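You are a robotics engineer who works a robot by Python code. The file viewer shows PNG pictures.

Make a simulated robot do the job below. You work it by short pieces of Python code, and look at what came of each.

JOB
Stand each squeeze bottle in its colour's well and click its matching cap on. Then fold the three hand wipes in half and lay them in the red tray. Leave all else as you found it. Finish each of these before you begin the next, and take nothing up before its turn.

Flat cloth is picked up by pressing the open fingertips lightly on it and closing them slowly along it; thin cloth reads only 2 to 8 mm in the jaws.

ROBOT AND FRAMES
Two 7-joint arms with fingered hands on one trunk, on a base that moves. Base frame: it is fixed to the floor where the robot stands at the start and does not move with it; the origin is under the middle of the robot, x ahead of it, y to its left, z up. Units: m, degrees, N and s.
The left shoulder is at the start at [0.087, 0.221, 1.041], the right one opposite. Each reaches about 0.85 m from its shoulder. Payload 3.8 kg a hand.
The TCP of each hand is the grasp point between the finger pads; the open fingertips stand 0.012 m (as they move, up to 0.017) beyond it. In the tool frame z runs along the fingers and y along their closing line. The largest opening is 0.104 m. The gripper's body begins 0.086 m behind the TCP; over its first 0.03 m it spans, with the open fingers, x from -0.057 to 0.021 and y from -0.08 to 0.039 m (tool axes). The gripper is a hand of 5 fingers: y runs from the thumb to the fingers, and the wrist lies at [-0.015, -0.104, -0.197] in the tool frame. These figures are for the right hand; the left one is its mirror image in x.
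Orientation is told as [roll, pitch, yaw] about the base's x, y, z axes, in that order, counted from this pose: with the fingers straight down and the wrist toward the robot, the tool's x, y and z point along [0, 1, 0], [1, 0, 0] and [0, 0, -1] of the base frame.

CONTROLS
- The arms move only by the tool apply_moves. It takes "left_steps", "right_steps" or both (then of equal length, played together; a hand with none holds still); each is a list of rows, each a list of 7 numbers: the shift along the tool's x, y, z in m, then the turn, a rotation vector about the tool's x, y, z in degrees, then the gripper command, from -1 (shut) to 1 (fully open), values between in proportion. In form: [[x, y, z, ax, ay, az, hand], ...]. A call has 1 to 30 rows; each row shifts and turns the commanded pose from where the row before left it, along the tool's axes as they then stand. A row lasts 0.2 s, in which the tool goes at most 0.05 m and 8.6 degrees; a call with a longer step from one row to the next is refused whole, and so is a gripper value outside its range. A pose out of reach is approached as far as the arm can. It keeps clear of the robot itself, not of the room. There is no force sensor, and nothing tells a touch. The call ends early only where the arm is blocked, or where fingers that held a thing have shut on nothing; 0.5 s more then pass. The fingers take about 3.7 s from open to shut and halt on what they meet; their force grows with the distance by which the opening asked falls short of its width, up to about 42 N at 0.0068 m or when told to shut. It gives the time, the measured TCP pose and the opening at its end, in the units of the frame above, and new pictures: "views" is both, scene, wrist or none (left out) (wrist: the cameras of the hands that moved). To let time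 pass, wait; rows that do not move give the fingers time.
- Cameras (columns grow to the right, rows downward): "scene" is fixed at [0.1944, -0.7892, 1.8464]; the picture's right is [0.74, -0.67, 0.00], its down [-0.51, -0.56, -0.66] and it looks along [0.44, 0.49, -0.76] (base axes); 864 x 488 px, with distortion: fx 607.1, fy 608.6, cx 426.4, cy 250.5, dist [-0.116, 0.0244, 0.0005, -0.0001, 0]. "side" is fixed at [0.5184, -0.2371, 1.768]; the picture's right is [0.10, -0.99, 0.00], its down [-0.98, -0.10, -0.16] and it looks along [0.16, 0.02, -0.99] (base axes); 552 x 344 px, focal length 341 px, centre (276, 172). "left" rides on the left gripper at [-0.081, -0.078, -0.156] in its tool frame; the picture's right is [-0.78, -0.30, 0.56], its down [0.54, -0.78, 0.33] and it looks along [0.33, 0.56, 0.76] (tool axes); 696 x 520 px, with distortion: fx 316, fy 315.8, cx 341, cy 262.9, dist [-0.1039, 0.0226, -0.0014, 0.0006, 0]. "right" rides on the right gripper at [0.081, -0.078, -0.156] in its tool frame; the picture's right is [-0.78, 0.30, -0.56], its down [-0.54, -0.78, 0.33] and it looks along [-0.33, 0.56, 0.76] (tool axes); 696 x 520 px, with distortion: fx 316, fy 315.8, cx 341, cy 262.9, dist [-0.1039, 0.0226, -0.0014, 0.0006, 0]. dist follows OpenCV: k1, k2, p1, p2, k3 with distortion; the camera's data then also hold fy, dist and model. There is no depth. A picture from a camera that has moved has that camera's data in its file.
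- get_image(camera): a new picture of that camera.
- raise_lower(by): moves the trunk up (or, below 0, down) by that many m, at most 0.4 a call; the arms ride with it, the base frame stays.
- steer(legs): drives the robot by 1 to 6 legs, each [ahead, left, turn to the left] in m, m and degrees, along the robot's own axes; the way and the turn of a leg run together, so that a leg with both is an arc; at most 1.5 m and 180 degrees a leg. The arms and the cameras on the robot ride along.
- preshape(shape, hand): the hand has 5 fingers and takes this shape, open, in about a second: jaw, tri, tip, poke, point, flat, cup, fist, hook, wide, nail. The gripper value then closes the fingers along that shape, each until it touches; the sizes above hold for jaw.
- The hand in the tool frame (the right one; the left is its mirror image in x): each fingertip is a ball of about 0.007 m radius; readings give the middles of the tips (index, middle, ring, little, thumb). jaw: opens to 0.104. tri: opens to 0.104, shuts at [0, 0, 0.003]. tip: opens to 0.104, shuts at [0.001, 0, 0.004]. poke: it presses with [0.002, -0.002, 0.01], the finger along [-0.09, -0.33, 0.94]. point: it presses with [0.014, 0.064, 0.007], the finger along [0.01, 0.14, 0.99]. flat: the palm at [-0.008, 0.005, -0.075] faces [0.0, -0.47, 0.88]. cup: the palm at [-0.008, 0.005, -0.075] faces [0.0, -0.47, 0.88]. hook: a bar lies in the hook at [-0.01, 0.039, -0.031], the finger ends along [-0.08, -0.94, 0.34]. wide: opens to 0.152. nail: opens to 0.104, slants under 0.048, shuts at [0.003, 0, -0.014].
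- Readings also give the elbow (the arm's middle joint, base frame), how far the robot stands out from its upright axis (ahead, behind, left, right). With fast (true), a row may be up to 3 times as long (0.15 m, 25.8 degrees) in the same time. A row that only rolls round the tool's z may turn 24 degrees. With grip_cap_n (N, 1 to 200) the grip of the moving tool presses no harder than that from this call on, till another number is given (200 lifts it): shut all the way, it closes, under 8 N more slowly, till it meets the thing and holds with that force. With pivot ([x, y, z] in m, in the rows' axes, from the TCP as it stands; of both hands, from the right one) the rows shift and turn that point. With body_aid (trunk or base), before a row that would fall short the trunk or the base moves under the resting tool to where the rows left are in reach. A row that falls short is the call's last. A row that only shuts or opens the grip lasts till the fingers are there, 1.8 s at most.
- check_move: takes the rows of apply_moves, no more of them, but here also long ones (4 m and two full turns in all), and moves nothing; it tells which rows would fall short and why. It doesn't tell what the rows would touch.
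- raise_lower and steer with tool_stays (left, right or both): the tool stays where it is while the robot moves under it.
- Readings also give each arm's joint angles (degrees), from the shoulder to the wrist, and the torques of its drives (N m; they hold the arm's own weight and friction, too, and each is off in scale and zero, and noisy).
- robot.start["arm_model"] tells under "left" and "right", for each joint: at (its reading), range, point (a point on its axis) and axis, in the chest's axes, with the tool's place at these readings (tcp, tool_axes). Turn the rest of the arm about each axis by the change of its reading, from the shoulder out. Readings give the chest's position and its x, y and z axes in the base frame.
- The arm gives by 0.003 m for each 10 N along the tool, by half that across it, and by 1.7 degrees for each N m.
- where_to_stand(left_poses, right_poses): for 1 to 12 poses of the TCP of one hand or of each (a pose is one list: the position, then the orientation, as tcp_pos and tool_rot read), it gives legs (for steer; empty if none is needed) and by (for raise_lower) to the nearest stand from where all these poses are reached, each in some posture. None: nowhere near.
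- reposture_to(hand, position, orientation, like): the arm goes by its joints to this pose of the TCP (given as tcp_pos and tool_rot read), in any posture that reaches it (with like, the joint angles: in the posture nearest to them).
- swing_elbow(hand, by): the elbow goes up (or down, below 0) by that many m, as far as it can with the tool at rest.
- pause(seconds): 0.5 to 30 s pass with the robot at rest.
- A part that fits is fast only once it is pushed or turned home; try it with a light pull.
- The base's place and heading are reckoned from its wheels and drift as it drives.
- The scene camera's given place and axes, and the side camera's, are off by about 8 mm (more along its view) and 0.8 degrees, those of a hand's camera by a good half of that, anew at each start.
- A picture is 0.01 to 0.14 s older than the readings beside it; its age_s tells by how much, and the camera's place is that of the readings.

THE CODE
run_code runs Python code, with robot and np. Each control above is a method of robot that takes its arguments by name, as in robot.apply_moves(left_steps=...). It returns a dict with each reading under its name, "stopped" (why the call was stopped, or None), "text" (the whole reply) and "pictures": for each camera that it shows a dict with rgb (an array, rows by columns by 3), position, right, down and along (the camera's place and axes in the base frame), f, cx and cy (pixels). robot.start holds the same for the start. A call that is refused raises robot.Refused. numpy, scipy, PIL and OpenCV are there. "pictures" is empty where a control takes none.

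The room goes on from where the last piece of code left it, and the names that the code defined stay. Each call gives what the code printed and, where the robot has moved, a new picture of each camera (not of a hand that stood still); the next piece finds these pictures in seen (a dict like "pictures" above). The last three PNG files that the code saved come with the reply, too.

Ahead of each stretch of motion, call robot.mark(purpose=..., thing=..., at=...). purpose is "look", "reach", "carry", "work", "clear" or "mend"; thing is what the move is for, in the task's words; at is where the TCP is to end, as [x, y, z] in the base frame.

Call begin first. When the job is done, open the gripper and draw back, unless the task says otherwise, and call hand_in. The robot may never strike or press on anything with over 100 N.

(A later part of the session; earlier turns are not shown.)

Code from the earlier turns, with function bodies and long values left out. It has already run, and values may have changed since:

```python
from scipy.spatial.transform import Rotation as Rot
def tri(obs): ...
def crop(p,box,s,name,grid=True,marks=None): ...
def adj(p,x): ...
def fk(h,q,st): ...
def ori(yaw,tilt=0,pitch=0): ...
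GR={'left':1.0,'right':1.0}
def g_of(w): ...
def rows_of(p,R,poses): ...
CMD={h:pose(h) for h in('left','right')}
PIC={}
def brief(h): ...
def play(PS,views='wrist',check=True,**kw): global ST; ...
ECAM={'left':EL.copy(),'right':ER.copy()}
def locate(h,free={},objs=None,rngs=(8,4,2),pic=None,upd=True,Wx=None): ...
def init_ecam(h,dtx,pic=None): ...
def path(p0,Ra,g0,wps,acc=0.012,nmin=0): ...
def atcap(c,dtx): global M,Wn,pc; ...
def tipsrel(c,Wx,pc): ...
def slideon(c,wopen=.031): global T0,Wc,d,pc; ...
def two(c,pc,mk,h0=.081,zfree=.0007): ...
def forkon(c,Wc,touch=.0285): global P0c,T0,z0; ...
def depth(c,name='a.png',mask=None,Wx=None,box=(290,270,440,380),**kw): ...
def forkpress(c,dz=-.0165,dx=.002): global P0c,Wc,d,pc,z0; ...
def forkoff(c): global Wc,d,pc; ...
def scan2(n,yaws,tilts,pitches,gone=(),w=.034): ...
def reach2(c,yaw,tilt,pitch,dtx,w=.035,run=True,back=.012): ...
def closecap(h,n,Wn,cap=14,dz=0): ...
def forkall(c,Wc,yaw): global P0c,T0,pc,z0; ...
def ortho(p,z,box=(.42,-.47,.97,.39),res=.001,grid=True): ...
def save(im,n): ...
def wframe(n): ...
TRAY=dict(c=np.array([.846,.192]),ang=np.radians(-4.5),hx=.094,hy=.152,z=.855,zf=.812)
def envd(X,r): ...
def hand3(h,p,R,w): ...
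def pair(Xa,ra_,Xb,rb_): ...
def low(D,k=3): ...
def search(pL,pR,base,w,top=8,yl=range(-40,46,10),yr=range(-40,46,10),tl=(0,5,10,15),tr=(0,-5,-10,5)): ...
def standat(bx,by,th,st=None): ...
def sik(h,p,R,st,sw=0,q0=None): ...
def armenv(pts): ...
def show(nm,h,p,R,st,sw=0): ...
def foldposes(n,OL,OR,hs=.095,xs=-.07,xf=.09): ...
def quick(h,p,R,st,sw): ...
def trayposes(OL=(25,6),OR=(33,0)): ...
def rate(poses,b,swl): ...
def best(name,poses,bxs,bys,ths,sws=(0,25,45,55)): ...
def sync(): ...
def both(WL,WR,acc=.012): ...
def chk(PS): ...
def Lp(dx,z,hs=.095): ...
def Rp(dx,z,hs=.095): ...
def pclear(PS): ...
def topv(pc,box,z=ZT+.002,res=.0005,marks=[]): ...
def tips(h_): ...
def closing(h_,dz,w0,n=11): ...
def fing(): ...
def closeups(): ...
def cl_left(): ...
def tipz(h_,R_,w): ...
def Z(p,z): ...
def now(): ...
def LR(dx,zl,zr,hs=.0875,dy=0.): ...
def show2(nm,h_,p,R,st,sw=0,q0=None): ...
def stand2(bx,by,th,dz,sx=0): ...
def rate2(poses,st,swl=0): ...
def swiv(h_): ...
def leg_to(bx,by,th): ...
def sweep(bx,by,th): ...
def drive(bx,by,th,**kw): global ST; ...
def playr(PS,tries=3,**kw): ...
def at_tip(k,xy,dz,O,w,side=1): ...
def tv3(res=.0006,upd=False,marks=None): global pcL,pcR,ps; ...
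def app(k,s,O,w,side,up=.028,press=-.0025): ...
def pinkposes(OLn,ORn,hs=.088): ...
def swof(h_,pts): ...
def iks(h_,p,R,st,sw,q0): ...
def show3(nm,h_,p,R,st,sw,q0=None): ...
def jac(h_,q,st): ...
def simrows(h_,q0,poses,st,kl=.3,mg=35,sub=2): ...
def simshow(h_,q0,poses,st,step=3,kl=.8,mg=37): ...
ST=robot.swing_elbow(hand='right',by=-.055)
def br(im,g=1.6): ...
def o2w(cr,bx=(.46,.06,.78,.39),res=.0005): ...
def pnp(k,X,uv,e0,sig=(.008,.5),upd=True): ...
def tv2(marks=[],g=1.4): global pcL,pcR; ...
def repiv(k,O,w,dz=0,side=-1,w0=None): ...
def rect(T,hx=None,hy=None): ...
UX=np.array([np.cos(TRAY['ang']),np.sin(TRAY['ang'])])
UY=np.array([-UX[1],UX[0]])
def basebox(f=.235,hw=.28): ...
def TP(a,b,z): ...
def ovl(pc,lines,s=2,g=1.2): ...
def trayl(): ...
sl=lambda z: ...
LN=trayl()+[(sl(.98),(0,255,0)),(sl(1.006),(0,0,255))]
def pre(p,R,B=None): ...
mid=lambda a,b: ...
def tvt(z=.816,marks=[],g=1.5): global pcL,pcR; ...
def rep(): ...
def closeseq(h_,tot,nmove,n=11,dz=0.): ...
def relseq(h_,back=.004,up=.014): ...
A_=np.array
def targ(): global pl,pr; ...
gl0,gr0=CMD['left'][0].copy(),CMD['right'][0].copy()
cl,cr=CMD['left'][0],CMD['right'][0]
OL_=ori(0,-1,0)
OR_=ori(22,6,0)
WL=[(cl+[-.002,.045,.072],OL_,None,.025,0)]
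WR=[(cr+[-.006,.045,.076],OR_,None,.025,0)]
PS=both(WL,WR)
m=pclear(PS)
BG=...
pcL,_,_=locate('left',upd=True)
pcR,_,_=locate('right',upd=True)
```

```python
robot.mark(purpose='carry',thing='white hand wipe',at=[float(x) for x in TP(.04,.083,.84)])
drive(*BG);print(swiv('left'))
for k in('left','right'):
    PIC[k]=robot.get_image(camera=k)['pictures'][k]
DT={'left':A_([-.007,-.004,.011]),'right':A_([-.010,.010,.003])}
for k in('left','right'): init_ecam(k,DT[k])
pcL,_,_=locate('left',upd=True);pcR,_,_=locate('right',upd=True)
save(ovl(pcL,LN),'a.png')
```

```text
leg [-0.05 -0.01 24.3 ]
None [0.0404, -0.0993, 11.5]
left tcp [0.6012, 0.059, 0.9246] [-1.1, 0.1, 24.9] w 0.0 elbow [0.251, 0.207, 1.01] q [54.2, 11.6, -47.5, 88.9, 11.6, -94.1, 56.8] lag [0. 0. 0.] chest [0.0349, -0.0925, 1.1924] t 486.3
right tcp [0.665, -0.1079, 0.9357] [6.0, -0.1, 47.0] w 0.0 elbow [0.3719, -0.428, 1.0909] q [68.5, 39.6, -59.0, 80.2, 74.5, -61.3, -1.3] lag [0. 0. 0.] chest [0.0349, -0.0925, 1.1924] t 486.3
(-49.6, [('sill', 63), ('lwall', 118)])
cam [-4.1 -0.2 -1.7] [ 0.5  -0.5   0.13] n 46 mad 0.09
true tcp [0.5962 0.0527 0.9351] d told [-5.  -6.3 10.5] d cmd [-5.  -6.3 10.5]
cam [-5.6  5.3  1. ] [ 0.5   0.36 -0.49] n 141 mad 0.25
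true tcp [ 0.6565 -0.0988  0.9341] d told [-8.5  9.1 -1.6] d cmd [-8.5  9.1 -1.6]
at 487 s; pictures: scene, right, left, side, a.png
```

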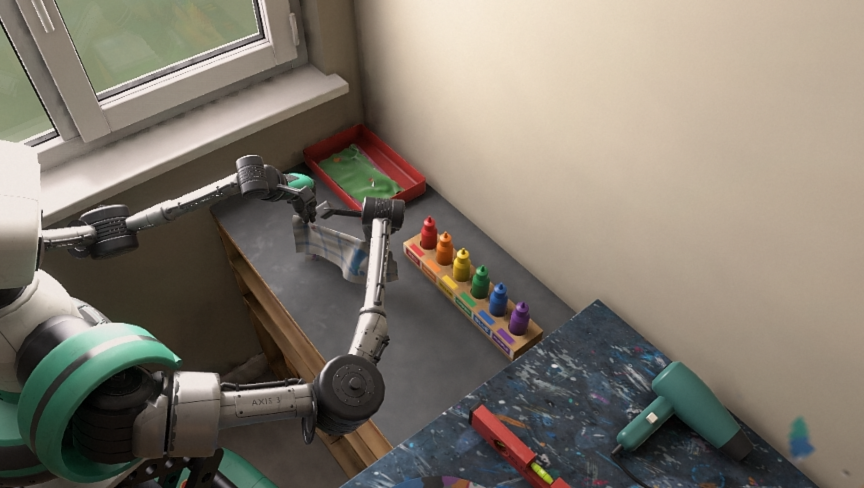

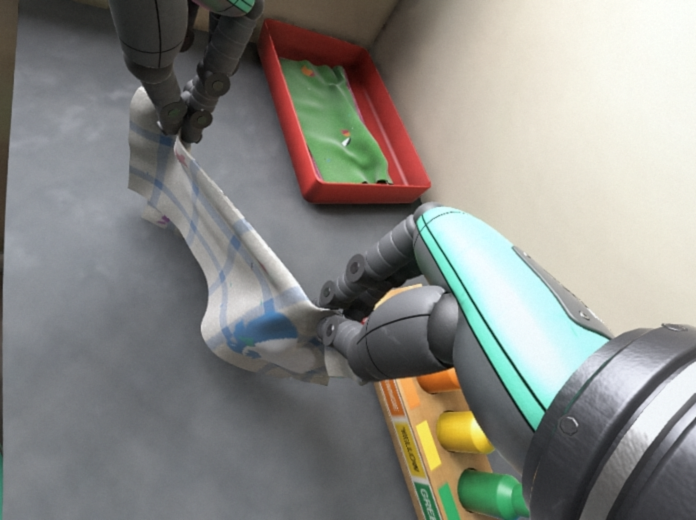

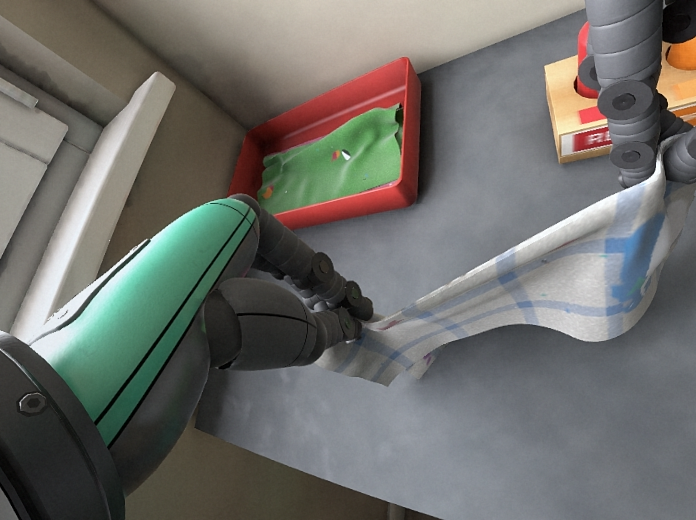

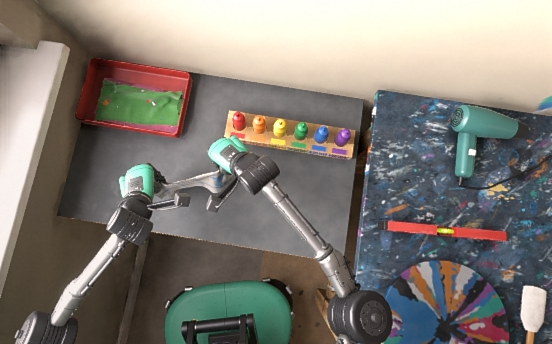

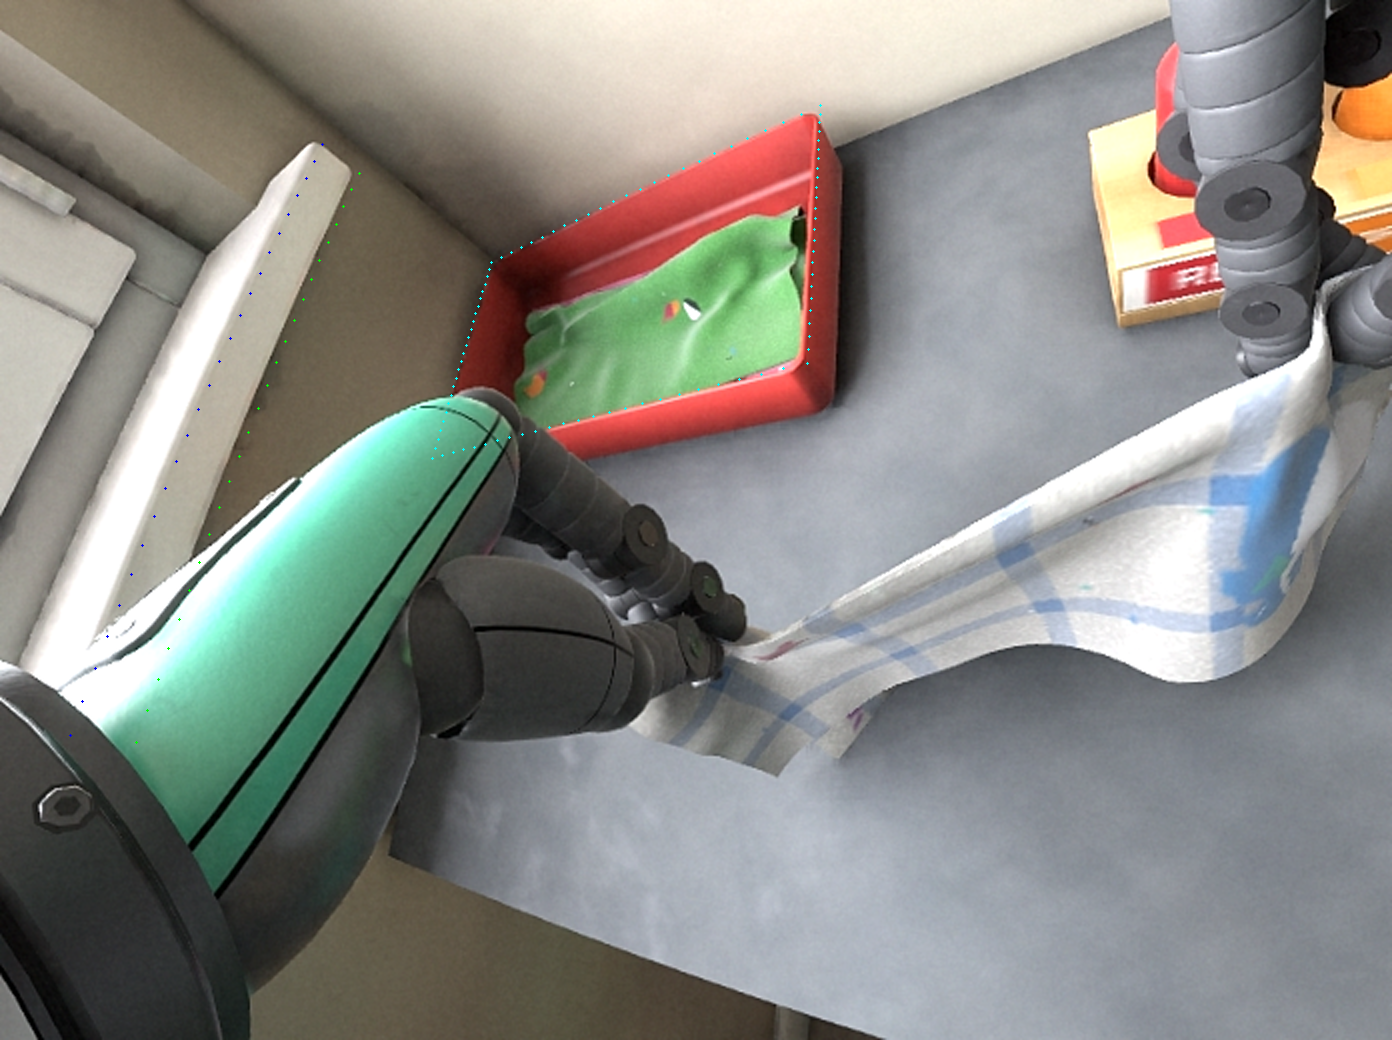

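```python
DT={'left':A_([-.006,-.0065,.0125]),'right':A_([-.010,.0065,.004])}
x_,y_,t_=ST['robot x, y, heading'];BT=(.186,-.073,11.0)
OLt=ori(16,17,-15);ORt=ori(30,12,-15);sp=.1655
pL,RL=pre(TP(.012,.082,.881)-DT['left'],OLt);pR,RR_=pre(TP(.012,.082-sp,.881)-DT['right'],ORt);print(pL,pR)
cl,cr=CMD['left'][0],CMD['right'][0];qL=A_(ST['left_joint angles']);qR=A_(ST['right_joint angles'])
WL=[(A_([.655,.135,.935]),ori(16,7,0),None,.035,.04),(pL+[-.050,-.014,.062],ori(14,14,-3),None,.035,.03),(pL,RL,None,.018,0)]
WR=[(A_([.672,-.043,.944]),ori(37,10,0),None,.035,.04),(pR+[-.052,-.014,.062],ori(32,12,-5),None,.035,.03),(pR,RR_,None,.018,0)]
PS=both(WL,WR);m=pclear(PS)
print([round(np.linalg.norm(a[0]+DT['left']-b[0]-DT['right'])*1000) for a,b in zip(PS['left'],PS['right'])])
QL=simshow('left',qL,PS['left'],ST,2,kl=.55,mg=30);QR=simshow('right',qR,PS['right'],ST,5,kl=.55,mg=30);
print(low(armenv(fk('left',QL[-1],standat(*BT))[2]),1))
```

```text
[0.7197 0.2572 0.8685] [0.7143 0.079  0.877 ]
rows 13 [('r.tray', 32), ('l.tray', 34), ('l.sill', 35), ('r.bottles', 77)] pair -1
[163, 159, 154, 148, 147, 149, 158, 162, 164, 165, 165, 165, 165]
    0 [0.61 0.07 0.93] [ 54  13 -47  90  13 -94  56] sw -49 err 0 elbow [0.25 0.22 1.01] [('sill', 55)]
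    2 [0.63 0.1  0.93] [ 59  15 -47  83  17 -89  47] sw -46 err 0 elbow [0.26 0.23 1.03] [('sill', 46)]
    4 [0.66 0.16 0.93] [ 63  18 -47  75  19 -83  36] sw -43 err 0 elbow [0.26 0.24 1.05] [('sill', 35)]
    6 [0.67 0.23 0.93] [ 63  23 -47  72  20 -77  30] sw -41 err 0 elbow [0.26 0.26 1.05] [('sill', 20)]
    8 [0.68 0.25 0.91] [ 63  23 -48  68  17 -71  30] sw -39 err 0 elbow [0.25 0.26 1.05] [('sill', 18)]
    10 [0.7  0.25 0.89] [ 62  21 -50  62  11 -62  33] sw -39 err 0 elbow [0.26 0.25 1.05] [('sill', 25)]
    12 [0.72 0.26 0.87] [ 61  19 -51  57   6 -55  37] sw -38 err 0 elbow [0.26 0.24 1.04] [('sill', 33)]
    12 [0.72 0.26 0.87] [ 61  19 -51  57   6 -55  37] sw -38 err 0 elbow [0.26 0.24 1.04] [('sill', 33)]
    0 [ 0.67 -0.1   0.94] [ 69  39 -60  82  72 -62   2] sw -23 err 0 elbow [ 0.38 -0.42  1.09] [('hi', 115)]
    5 [0.66 0.04 0.94] [ 72  21 -64  74  55 -58  30] sw -27 err 0 elbow [ 0.4  -0.33  1.09] [('hi', 142)]
    10 [0.7  0.08 0.89] [ 69  13 -66  62  43 -43  36] sw -28 err 0 elbow [ 0.39 -0.29  1.07] [('hi', 150)]
    12 [0.71 0.08 0.88] [ 68  11 -67  57  41 -37  36] sw -29 err 0 elbow [ 0.39 -0.28  1.06] [('hi', 153)]
[('sill', 2)]
at 487 s; pictures: none, as the robot has not moved
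```

```python
def tandem(WL,pRend,RRend,frac=.65):
    PL=path(*CMD['left'],GR['left'],WL,.012);X=A_([CMD['left'][0]]+[p[0] for p in PL]);s_=np.cumsum(np.linalg.norm(np.diff(X,axis=0),axis=1));s_/=s_[-1]
    o0=CMD['right'][0]+DT['right']-CMD['left'][0]-DT['left'];o1=pRend+DT['right']-PL[-1][0]-DT['left']
    Ra=CMD['right'][1];rv=Rot.from_matrix(Ra.T@RRend).as_rotvec();PR=[]
    for (p_,_,_),t in zip(PL,s_):
        k_=min(1,t/frac);k_=k_*k_*(3-2*k_);o_=o0+(o1-o0)*k_;o_*=(np.linalg.norm(o0)*(1-k_)+np.linalg.norm(o1)*k_)/np.linalg.norm(o_)
        PR.append((p_+DT['left']+o_-DT['right'],Ra@Rot.from_rotvec(rv*t).as_matrix(),GR['right']))
    return {'left':PL,'right':PR}
WL=[(A_([.655,.135,.935]),ori(19,6,-1),None,.03,.04),(pL+[-.050,-.014,.062],ori(15,14,-5),None,.033,.03),(pL,RL,None,.018,0)]
PS=tandem(WL,pR,RR_);m=pclear(PS)
print([round(np.linalg.norm(a[0]+DT['left']-b[0]-DT['right'])*1000) for a,b in zip(PS['left'],PS['right'])],np.abs(A_(rows_of(*CMD['right'],PS['right']))).max(0).round(3))
for sw in(-68,-76):
    q_,e_,pts=iks('left',CMD['left'][0],CMD['left'][1],ST,sw,qL);print(sw,q_.round(0),pts[3].round(3))
    QL=simshow('left',q_,PS['left'],ST,3,kl=.55,mg=30);print(low(armenv(fk('left',QL[-1],standat(*BT))[2]),1))
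```

```text
rows 13 [('r.tray', 32), ('l.tray', 34), ('l.sill', 35), ('r.bottles', 72)] pair 11
[165, 165, 165, 165, 165, 165, 165, 165, 165, 165, 165, 165, 165] [0.03  0.018 0.015 2.065 0.449 2.024 1.   ]
-68 [ 45.   2. -34.  91.  -3. -95.  44.] [0.234 0.161 0.975]
    0 [0.61 0.07 0.93] [ 46   3 -34  90  -2 -95  44] sw -67 err 0 elbow [0.24 0.17 0.98] [('sill', 106)]
    3 [0.65 0.13 0.93] [ 53   7 -33  79   4 -88  34] sw -62 err 0 elbow [0.26 0.19 1.01] [('sill', 79)]
    6 [0.67 0.22 0.93] [ 55  15 -32  74   6 -79  23] sw -57 err 0 elbow [0.25 0.23 1.02] [('sill', 42)]
    9 [0.69 0.25 0.9 ] [ 55  15 -33  67   3 -67  23] sw -55 err 0 elbow [0.25 0.23 1.02] [('sill', 41)]
    12 [0.72 0.26 0.87] [ 56  13 -36  57  -4 -55  28] sw -54 err 0 elbow [0.26 0.22 1.02] [('sill', 53)]
    12 [0.72 0.26 0.87] [ 56  13 -36  57  -4 -55  28] sw -54 err 0 elbow [0.26 0.22 1.02] [('sill', 53)]
[('sill', 19)]
-76 [ 41.  -3. -28.  91.  -9. -95.  39.] [0.227 0.136 0.967]
    0 [0.61 0.07 0.93] [ 43  -1 -29  90  -7 -95  39] sw -74 err 0 elbow [0.23 0.14 0.97] [('sill', 129)]
    3 [0.65 0.13 0.93] [ 51   4 -29  79  -1 -88  31] sw -67 err 0 elbow [0.26 0.18 1.  ] [('sill', 93)]
    6 [0.67 0.22 0.93] [ 54  12 -28  74   3 -80  20] sw -62 err 0 elbow [0.25 0.22 1.01] [('sill', 53)]
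    9 [0.69 0.25 0.9 ] [ 53  13 -29  67   0 -68  21] sw -60 err 0 elbow [0.25 0.22 1.01] [('sill', 51)]
    12 [0.72 0.26 0.87] [ 54  11 -31  57  -6 -55  25] sw -59 err 0 elbow [0.26 0.21 1.01] [('sill', 61)]
    12 [0.72 0.26 0.87] [ 54  11 -31  57  -6 -55  25] sw -59 err 0 elbow [0.26 0.21 1.01] [('sill', 61)]
[('sill', 27)]
at 487 s; pictures: none, as the robot has not moved
```

```python
robot.mark(purpose='carry',thing='white hand wipe',at=[float(x) for x in TP(.04,.082,.84)])
ST=robot.swing_elbow(hand='left',by=-.042);print(ST['stopped'],swiv('left'));brief('left')
QL=simshow('left',A_(ST['left_joint angles']),PS['left'],ST,3,kl=.55,mg=30);cl_=low(armenv(fk('left',QL[-1],standat(*BT))[2]),1);print(cl_)
if cl_[0][1]>=15:
    playr(PS);print(swiv('left'));sweep(*BT)
    for k in('left','right'): init_ecam(k,DT[k])
    pcL=adj(PIC['left'],ECAM['left']);pcR=adj(PIC['right'],ECAM['right'])
    save(ovl(pcL,LN),'a.png')
```

```text
None (-73.8, [('sill', 133), ('lwall', 188)])
left tcp [0.6016, 0.0588, 0.9251] [-1.3, 0.2, 24.7] w 0.0 elbow [0.2309, 0.138, 0.9721] q [43.2, -2.3, -30.1, 88.9, -7.5, -94.7, 40.8] lag [ 0.4 -0.2  0.5] chest [0.0351, -0.092, 1.1923] t 488.9
    0 [0.61 0.07 0.93] [ 44   0 -30  90  -6 -95  40] sw -72 err 0 elbow [0.23 0.15 0.97] [('sill', 122)]
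    3 [0.65 0.13 0.93] [ 52   5 -30  79   1 -88  32] sw -66 err 0 elbow [0.26 0.18 1.  ] [('sill', 89)]
    6 [0.67 0.22 0.93] [ 54  13 -29  74   4 -80  21] sw -61 err 0 elbow [0.25 0.22 1.02] [('sill', 50)]
    9 [0.69 0.25 0.9 ] [ 54  13 -30  67   0 -68  21] sw -59 err 0 elbow [0.25 0.22 1.01] [('sill', 47)]
    12 [0.72 0.26 0.87] [ 55  11 -33  57  -5 -55  26] sw -58 err 0 elbow [0.26 0.21 1.02] [('sill', 58)]
    12 [0.72 0.26 0.87] [ 55  11 -33  57  -5 -55  26] sw -58 err 0 elbow [0.26 0.21 1.02] [('sill', 58)]
[('sill', 24)]
left tcp [0.7196, 0.2552, 0.8685] [17.5, -14.3, 11.8] w 0.0 elbow [0.2601, 0.2181, 1.028] q [57.9, 13.0, -40.5, 54.7, -1.5, -55.2, 30.5] lag [-0.1 -2.   0. ] chest [0.0348, -0.0914, 1.1928] t 492.3
right tcp [0.7139, 0.0816, 0.877] [12.3, -14.7, 27.2] w 0.0 elbow [0.3819, -0.2821, 1.055] q [66.2, 10.2, -63.5, 55.3, 41.0, -36.9, 33.0] lag [-0.4  2.6  0. ] chest [0.0348, -0.0914, 1.1928] t 492.3
(-50.1, [('sill', 52), ('lwall', 106)])
left [0.872 0.272 0.867] elbow [0.41  0.245 1.028]
right [0.866 0.097 0.874] elbow [ 0.529 -0.256  1.055]
[('l.sill', 13), ('r.tray', 14), ('l.tray', 15), ('larm.sill', 19)]
at 492 s; pictures: scene, right, left, side, a.png
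```

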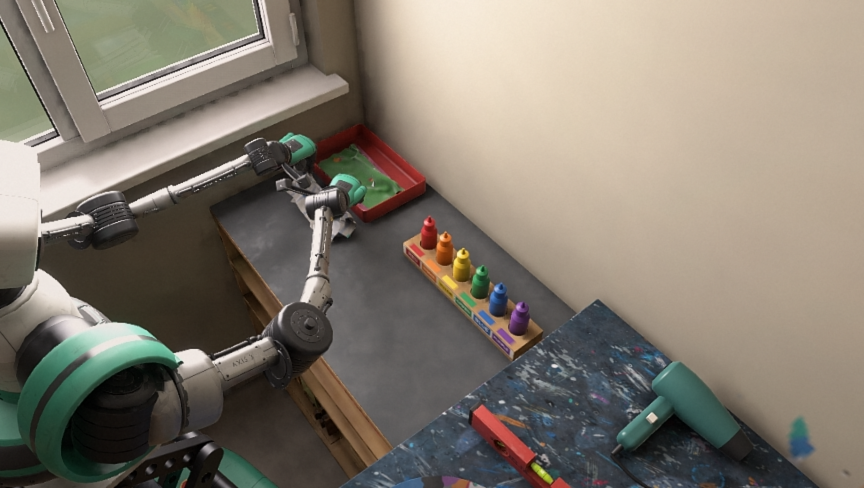

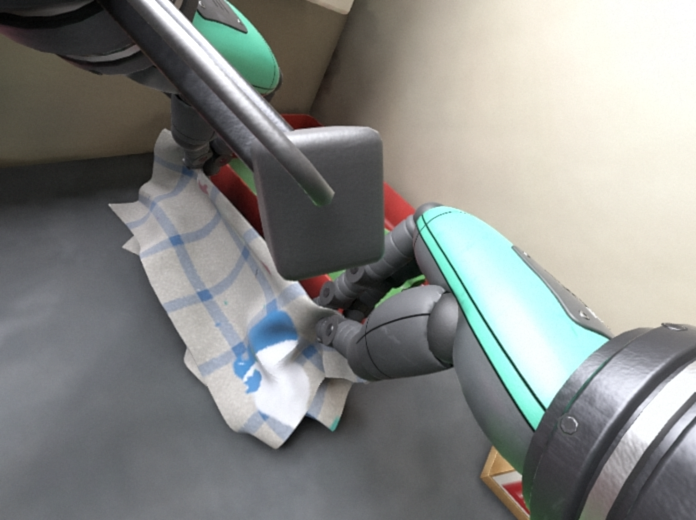

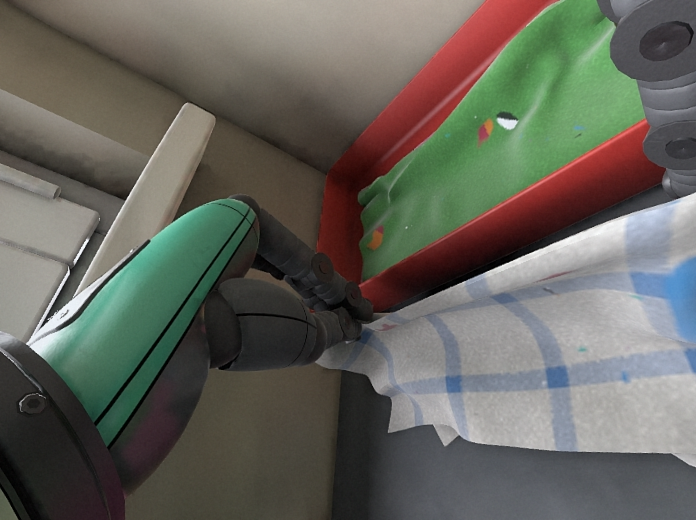

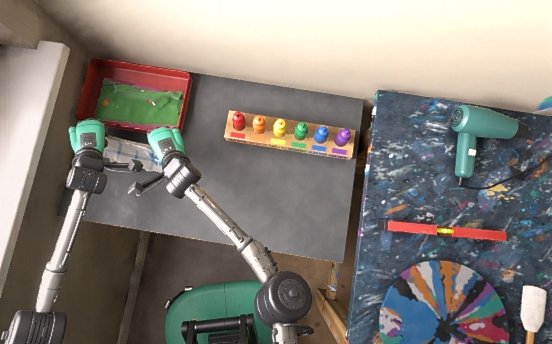

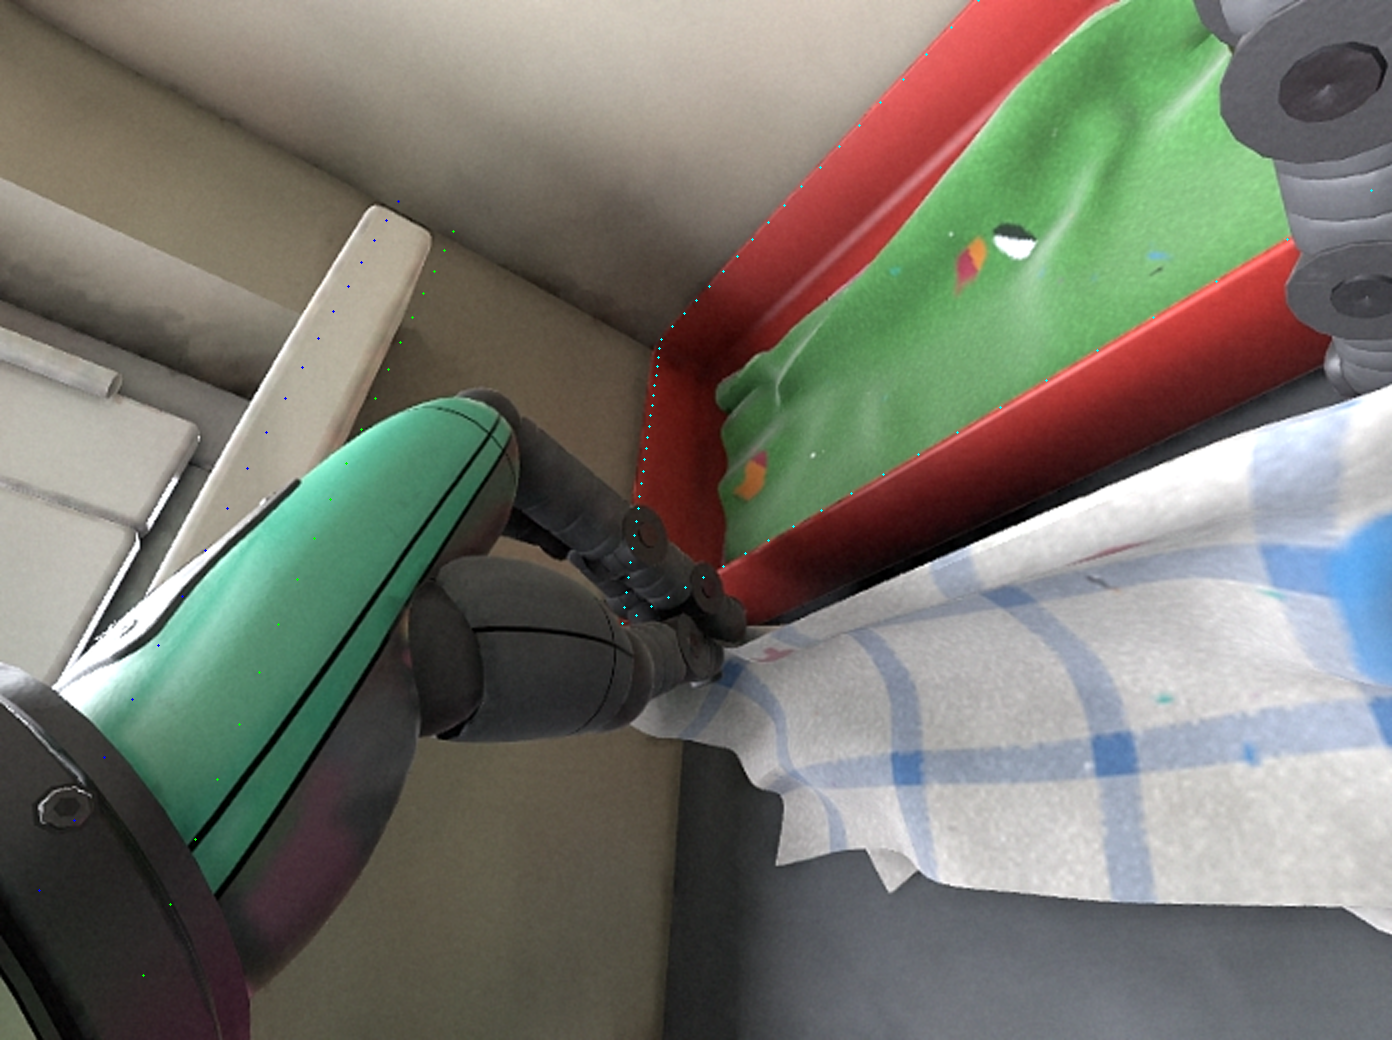

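```python
drive(*BT);print(swiv('left'))
for k in('left','right'): PIC[k]=robot.get_image(camera=k)['pictures'][k]
pcL=adj(PIC['left'],ECAM['left']);pcR=adj(PIC['right'],ECAM['right'])
save(ovl(pcL,LN),'a.png');save(ovl(pcR,LN),'b.png')
```

```text
leg [ 0.148 -0.003 -0.5  ]
None [0.1816, -0.0745, 11.1]
left tcp [0.8641, 0.2733, 0.8703] [17.5, -14.5, 11.2] w 0.0 elbow [0.408, 0.24, 1.0299] q [58.3, 12.5, -40.6, 53.4, -1.5, -54.6, 30.3] lag [0. 0. 0.] chest [0.1723, -0.0672, 1.1924] t 498.6
right tcp [0.857, 0.0997, 0.8782] [12.2, -14.8, 26.6] w 0.0 elbow [0.5239, -0.256, 1.0558] q [66.5, 9.6, -63.6, 53.9, 41.6, -36.5, 32.3] lag [0. 0. 0.] chest [0.1723, -0.0672, 1.1924] t 498.6
(-50.1, [('sill', 24), ('lwall', 78)])
at 499 s; pictures: scene, right, left, side, a.png, b.png
```

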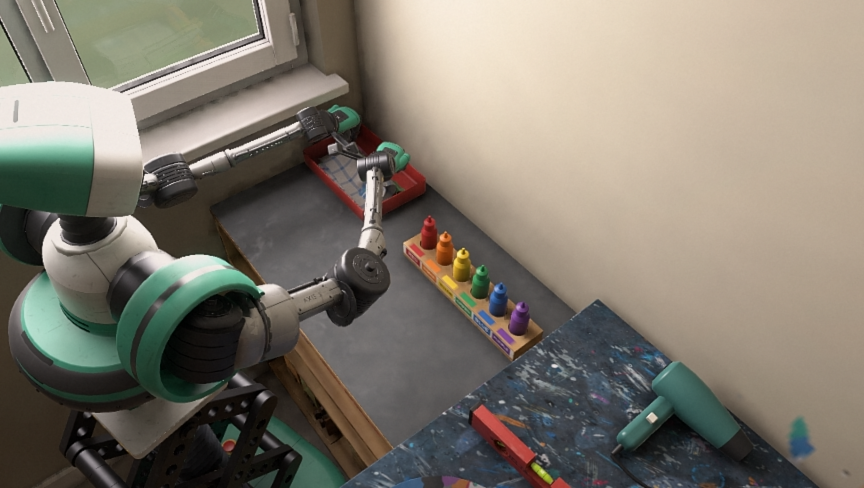

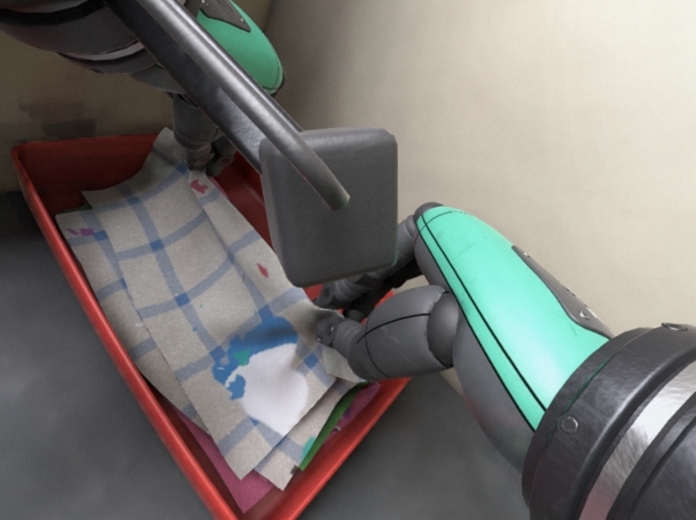

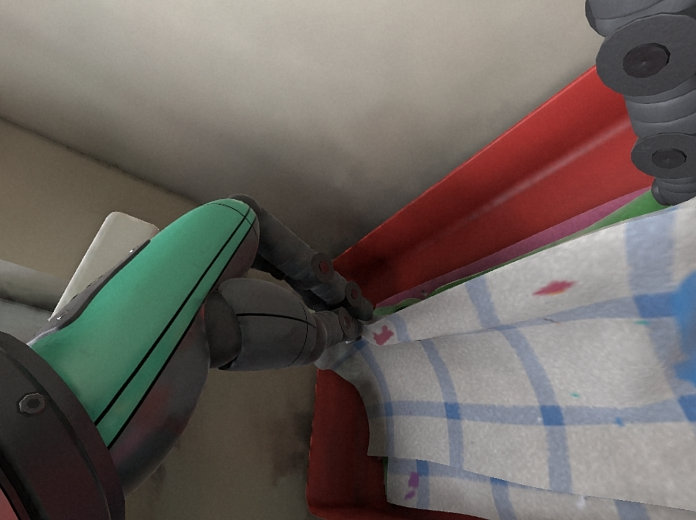

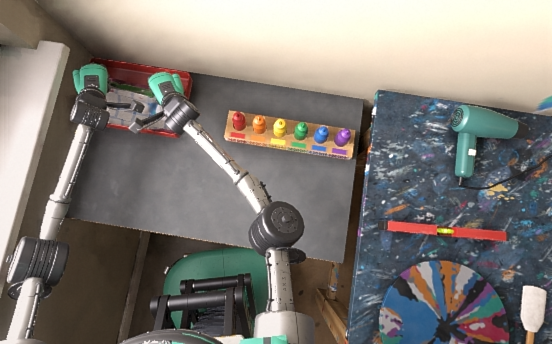

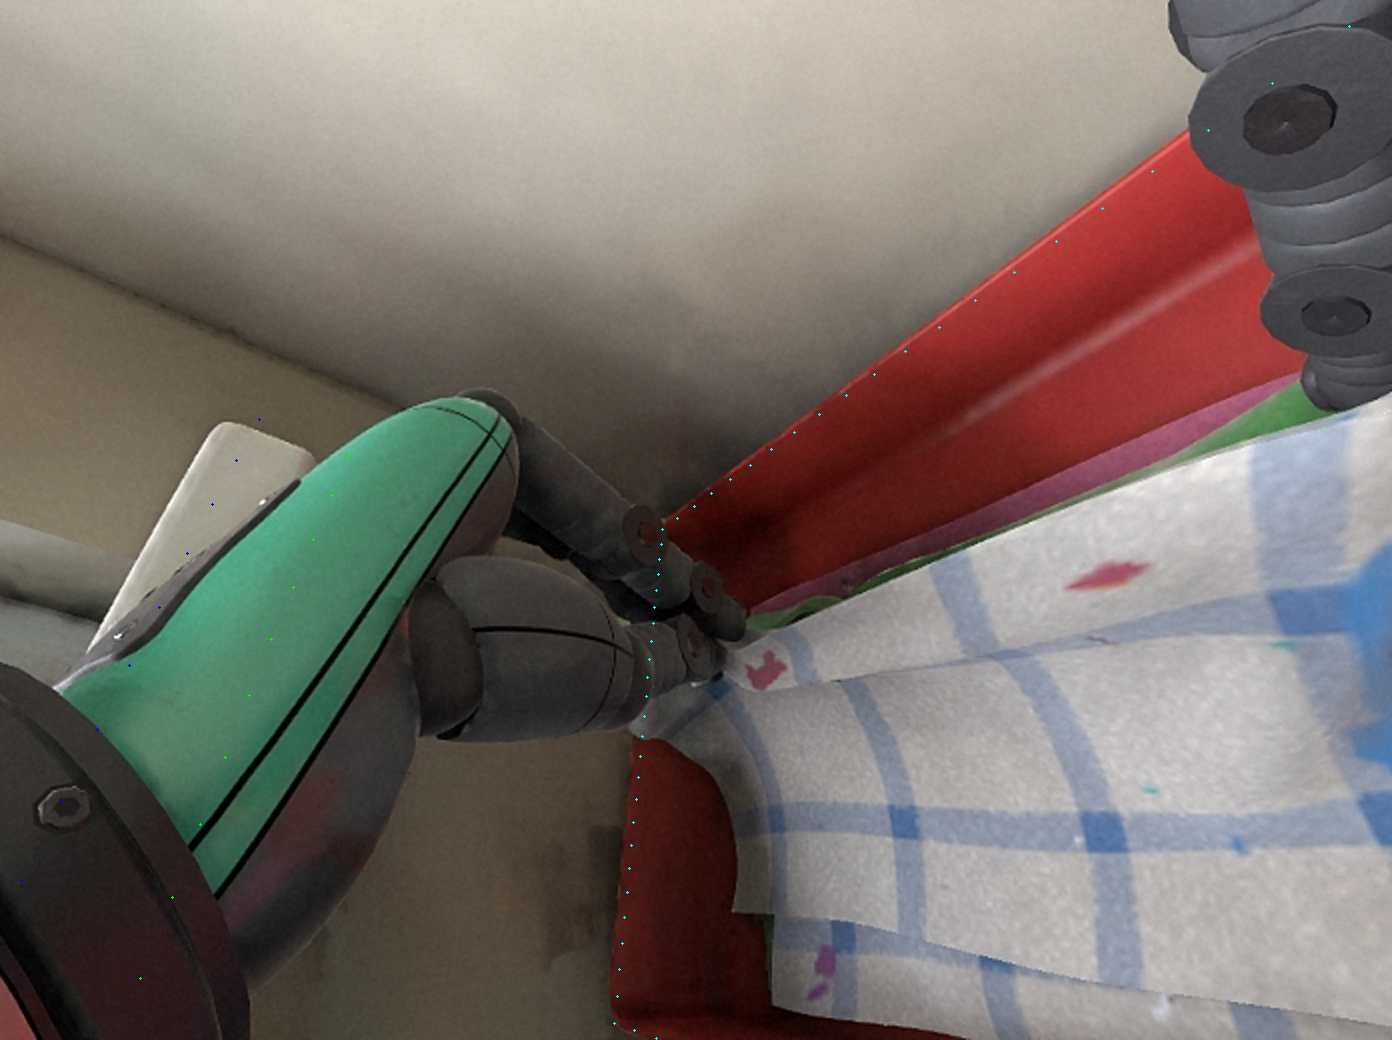

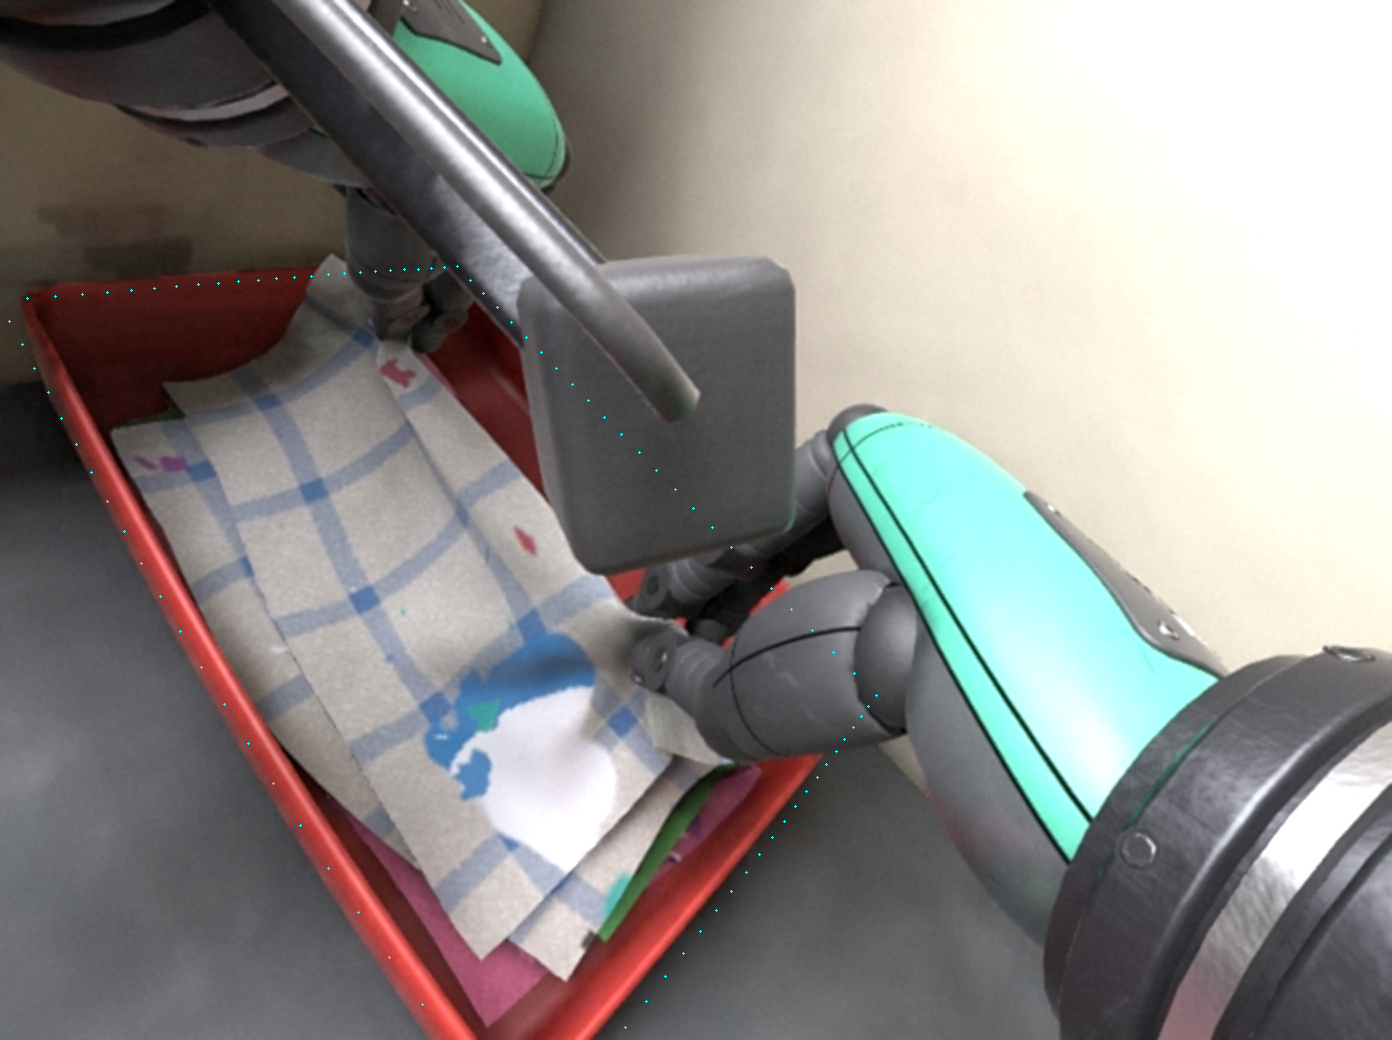

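```python
OLe=ori(16,15,-22);ORe=ori(30,10,-20)
cl,cr=CMD['left'][0],CMD['right'][0]
pl=np.r_[cl[:2]+UX*.036+UY*.003,.8290];pr=np.r_[cr[:2]+UX*.030+UY*.003,.8385]
WL=[(pl,OLe,None,.011,0)];WR=[(pr,ORe,None,.011,0)]
PS=both(WL,WR);m=pclear(PS);print(np.linalg.norm(pl-pr),np.linalg.norm(cl-cr))
simshow('left',A_(ST['left_joint angles']),PS['left'],ST,3,kl=.5,mg=28);simshow('right',A_(ST['right_joint angles']),PS['right'],ST,3,kl=.5,mg=28)
if m>.004:
    robot.mark(purpose='carry',thing='white hand wipe',at=[float(x) for x in pl+DT['left']])
    print(play(PS),swiv('left'))
    box=(.73,.02,.96,.36);tvt(z=.825,marks=[rect(TRAY)],g=1.2)
```

```text
rows 6 [('l.sill', 12), ('l.tray', 14), ('r.tray', 17), ('r.wall', 32)] pair 15
0.1739556578435585 0.1739246388525789
    0 [0.87 0.27 0.87] [ 57  13 -40  54  -2 -53  31] sw -50 err 0 elbow [0.4  0.24 1.03] [('sill', 20)]
    3 [0.89 0.27 0.84] [ 59  10 -41  43  -7 -42  36] sw -50 err 0 elbow [0.41 0.23 1.03] [('sill', 36)]
    5 [0.9  0.27 0.83] [ 61   7 -42  34 -11 -35  41] sw -50 err 0 elbow [0.42 0.21 1.04] [('sill', 51)]
    0 [0.86 0.1  0.87] [ 66   9 -64  54  39 -36  34] sw -32 err 0 elbow [ 0.52 -0.25  1.06] [('bottles', 85)]
    3 [0.88 0.1  0.85] [ 66   5 -65  45  38 -28  32] sw -32 err 0 elbow [ 0.52 -0.23  1.05] [('bottles', 63)]
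    5 [0.89 0.1  0.84] [ 66   3 -65  38  40 -24  29] sw -32 err 0 elbow [ 0.51 -0.22  1.06] [('bottles', 53)]
left tcp [0.9008, 0.2723, 0.8274] [16.1, -20.9, 9.9] w 0.0 elbow [0.43, 0.204, 1.047] q [62.7, 4.8, -41.9, 30.5, -11.9, -34.4, 41.3] lag [ 0.6 -1.6 -1.6] chest [0.1745, -0.0666, 1.1923] t 500.7
right tcp [0.8879, 0.1021, 0.8375] [11.0, -19.5, 26.5] w 0.0 elbow [0.517, -0.2171, 1.0562] q [66.6, 1.9, -64.3, 35.5, 44.4, -22.3, 24.0] lag [ 0.8  1.4 -1. ] chest [0.1745, -0.0666, 1.1923] t 500.7
True (-50.6, [('sill', 61), ('tray', 101)])
at 501 s; pictures: scene, right, left, side, t1.png
```

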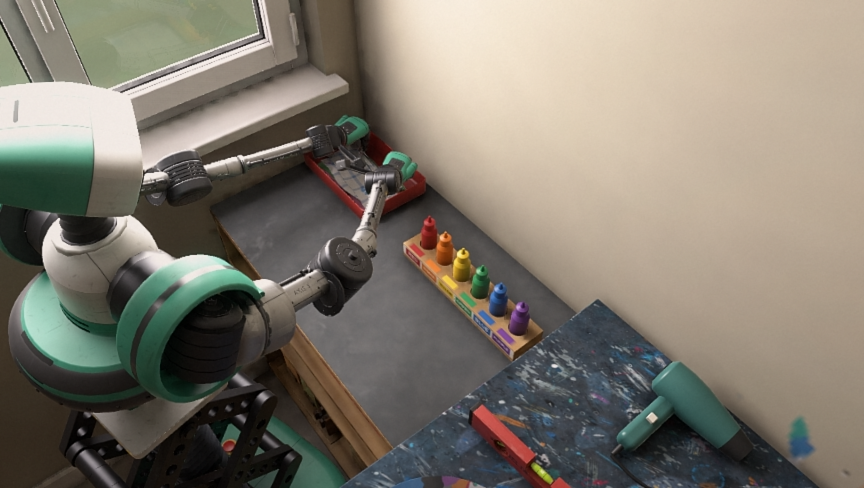

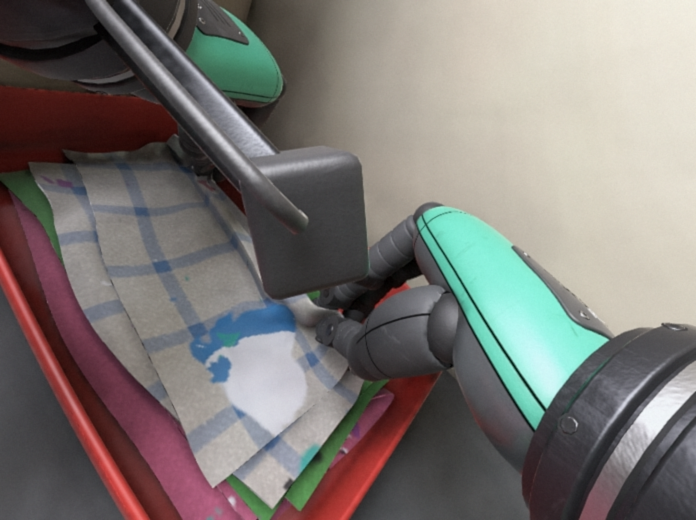

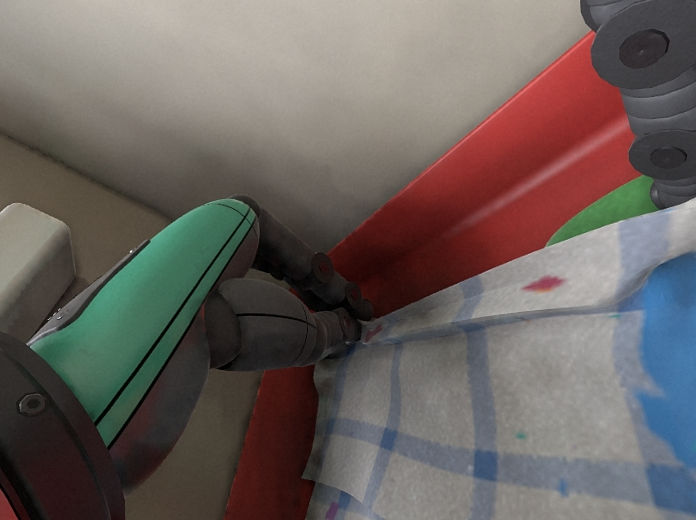

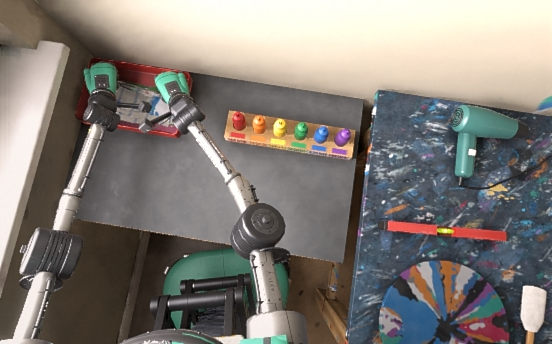

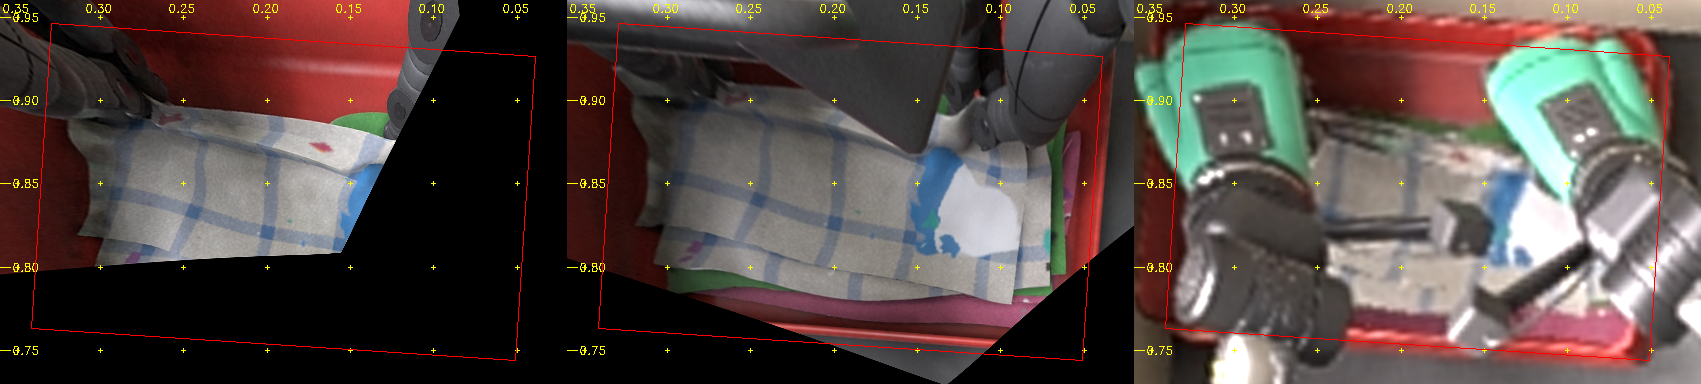

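```python
def relseq2(h_,w_,d_,up,n=8,tot=9):
    p_,R_=CMD[h_];return [(p_+np.r_[A_(d_),up]*min(1,(i+1)/n),R_,g_of(w_)) for i in range(tot)]
PS={'left':relseq2('left',.040,(0,-.006),.008,8),'right':relseq2('right',.034,(.011,-.008),.0065,7)};m=pclear(PS);print(chk(PS))
```

```text
rows 9 [('r.tray', 5), ('l.tray', 6), ('r.wall', 17), ('l.wall', 26)] pair 17
9 rows: every row is in reach
left fingertips at the last pose, as now bent (base frame): [[0.907, 0.261, 0.83], [0.906, 0.279, 0.838], [0.872, 0.269, 0.9], [0.865, 0.279, 0.906], [0.899, 0.27, 0.832]]
right fingertips at the last pose, as now bent (base frame): [[0.899, 0.105, 0.843], [0.905, 0.087, 0.84], [0.894, 0.049, 0.898], [0.898, 0.037, 0.901], [0.894, 0.093, 0.841]]
None
at 501 s; pictures: scene, side
```

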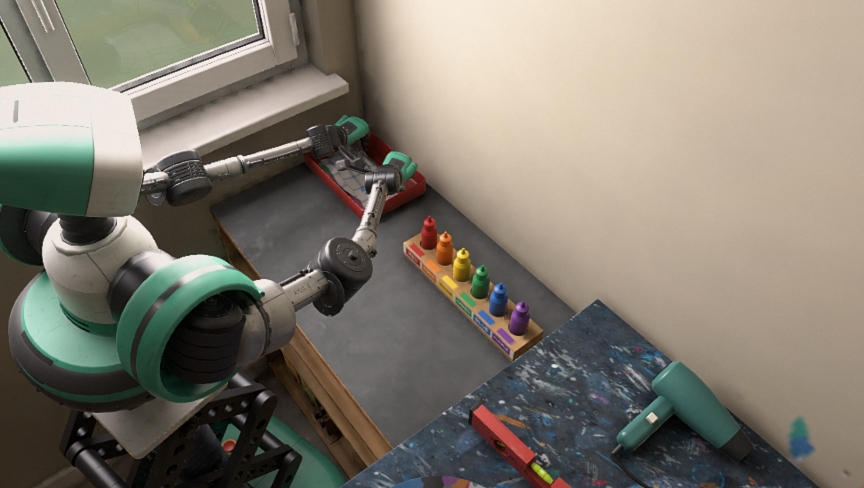

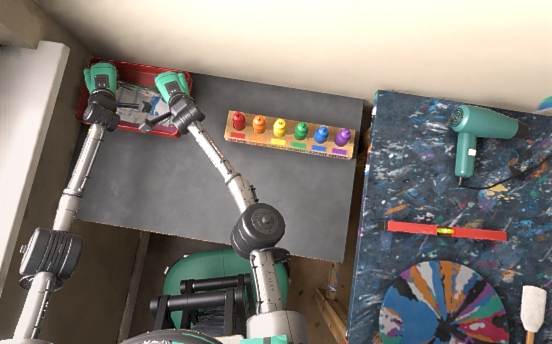

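```python
robot.mark(purpose='clear',thing='white hand wipe',at=[float(x) for x in PS['left'][-1][0]+DT['left']])
playr(PS);print(ST['left_width'],ST['right_width'])
tvt(z=.825,marks=[rect(TRAY)],g=1.2)
```

```text
left tcp [0.9013, 0.2684, 0.8355] [16.1, -21.2, 10.0] w 0.0407 elbow [0.4272, 0.2069, 1.044] q [62.1, 5.6, -41.9, 33.7, -11.3, -36.5, 40.8] lag [ 1.1  0.5 -1.5] chest [0.1747, -0.0666, 1.1922] t 502.7
right tcp [0.8996, 0.0934, 0.8442] [10.7, -19.5, 26.4] w 0.0352 elbow [0.52, -0.2138, 1.063] q [68.0, 1.4, -63.7, 32.5, 49.4, -22.0, 18.4] lag [ 1.5  0.7 -0.8] chest [0.1747, -0.0666, 1.1922] t 502.7
0.0407 0.0352
at 503 s; pictures: scene, right, left, side, t1.png
```

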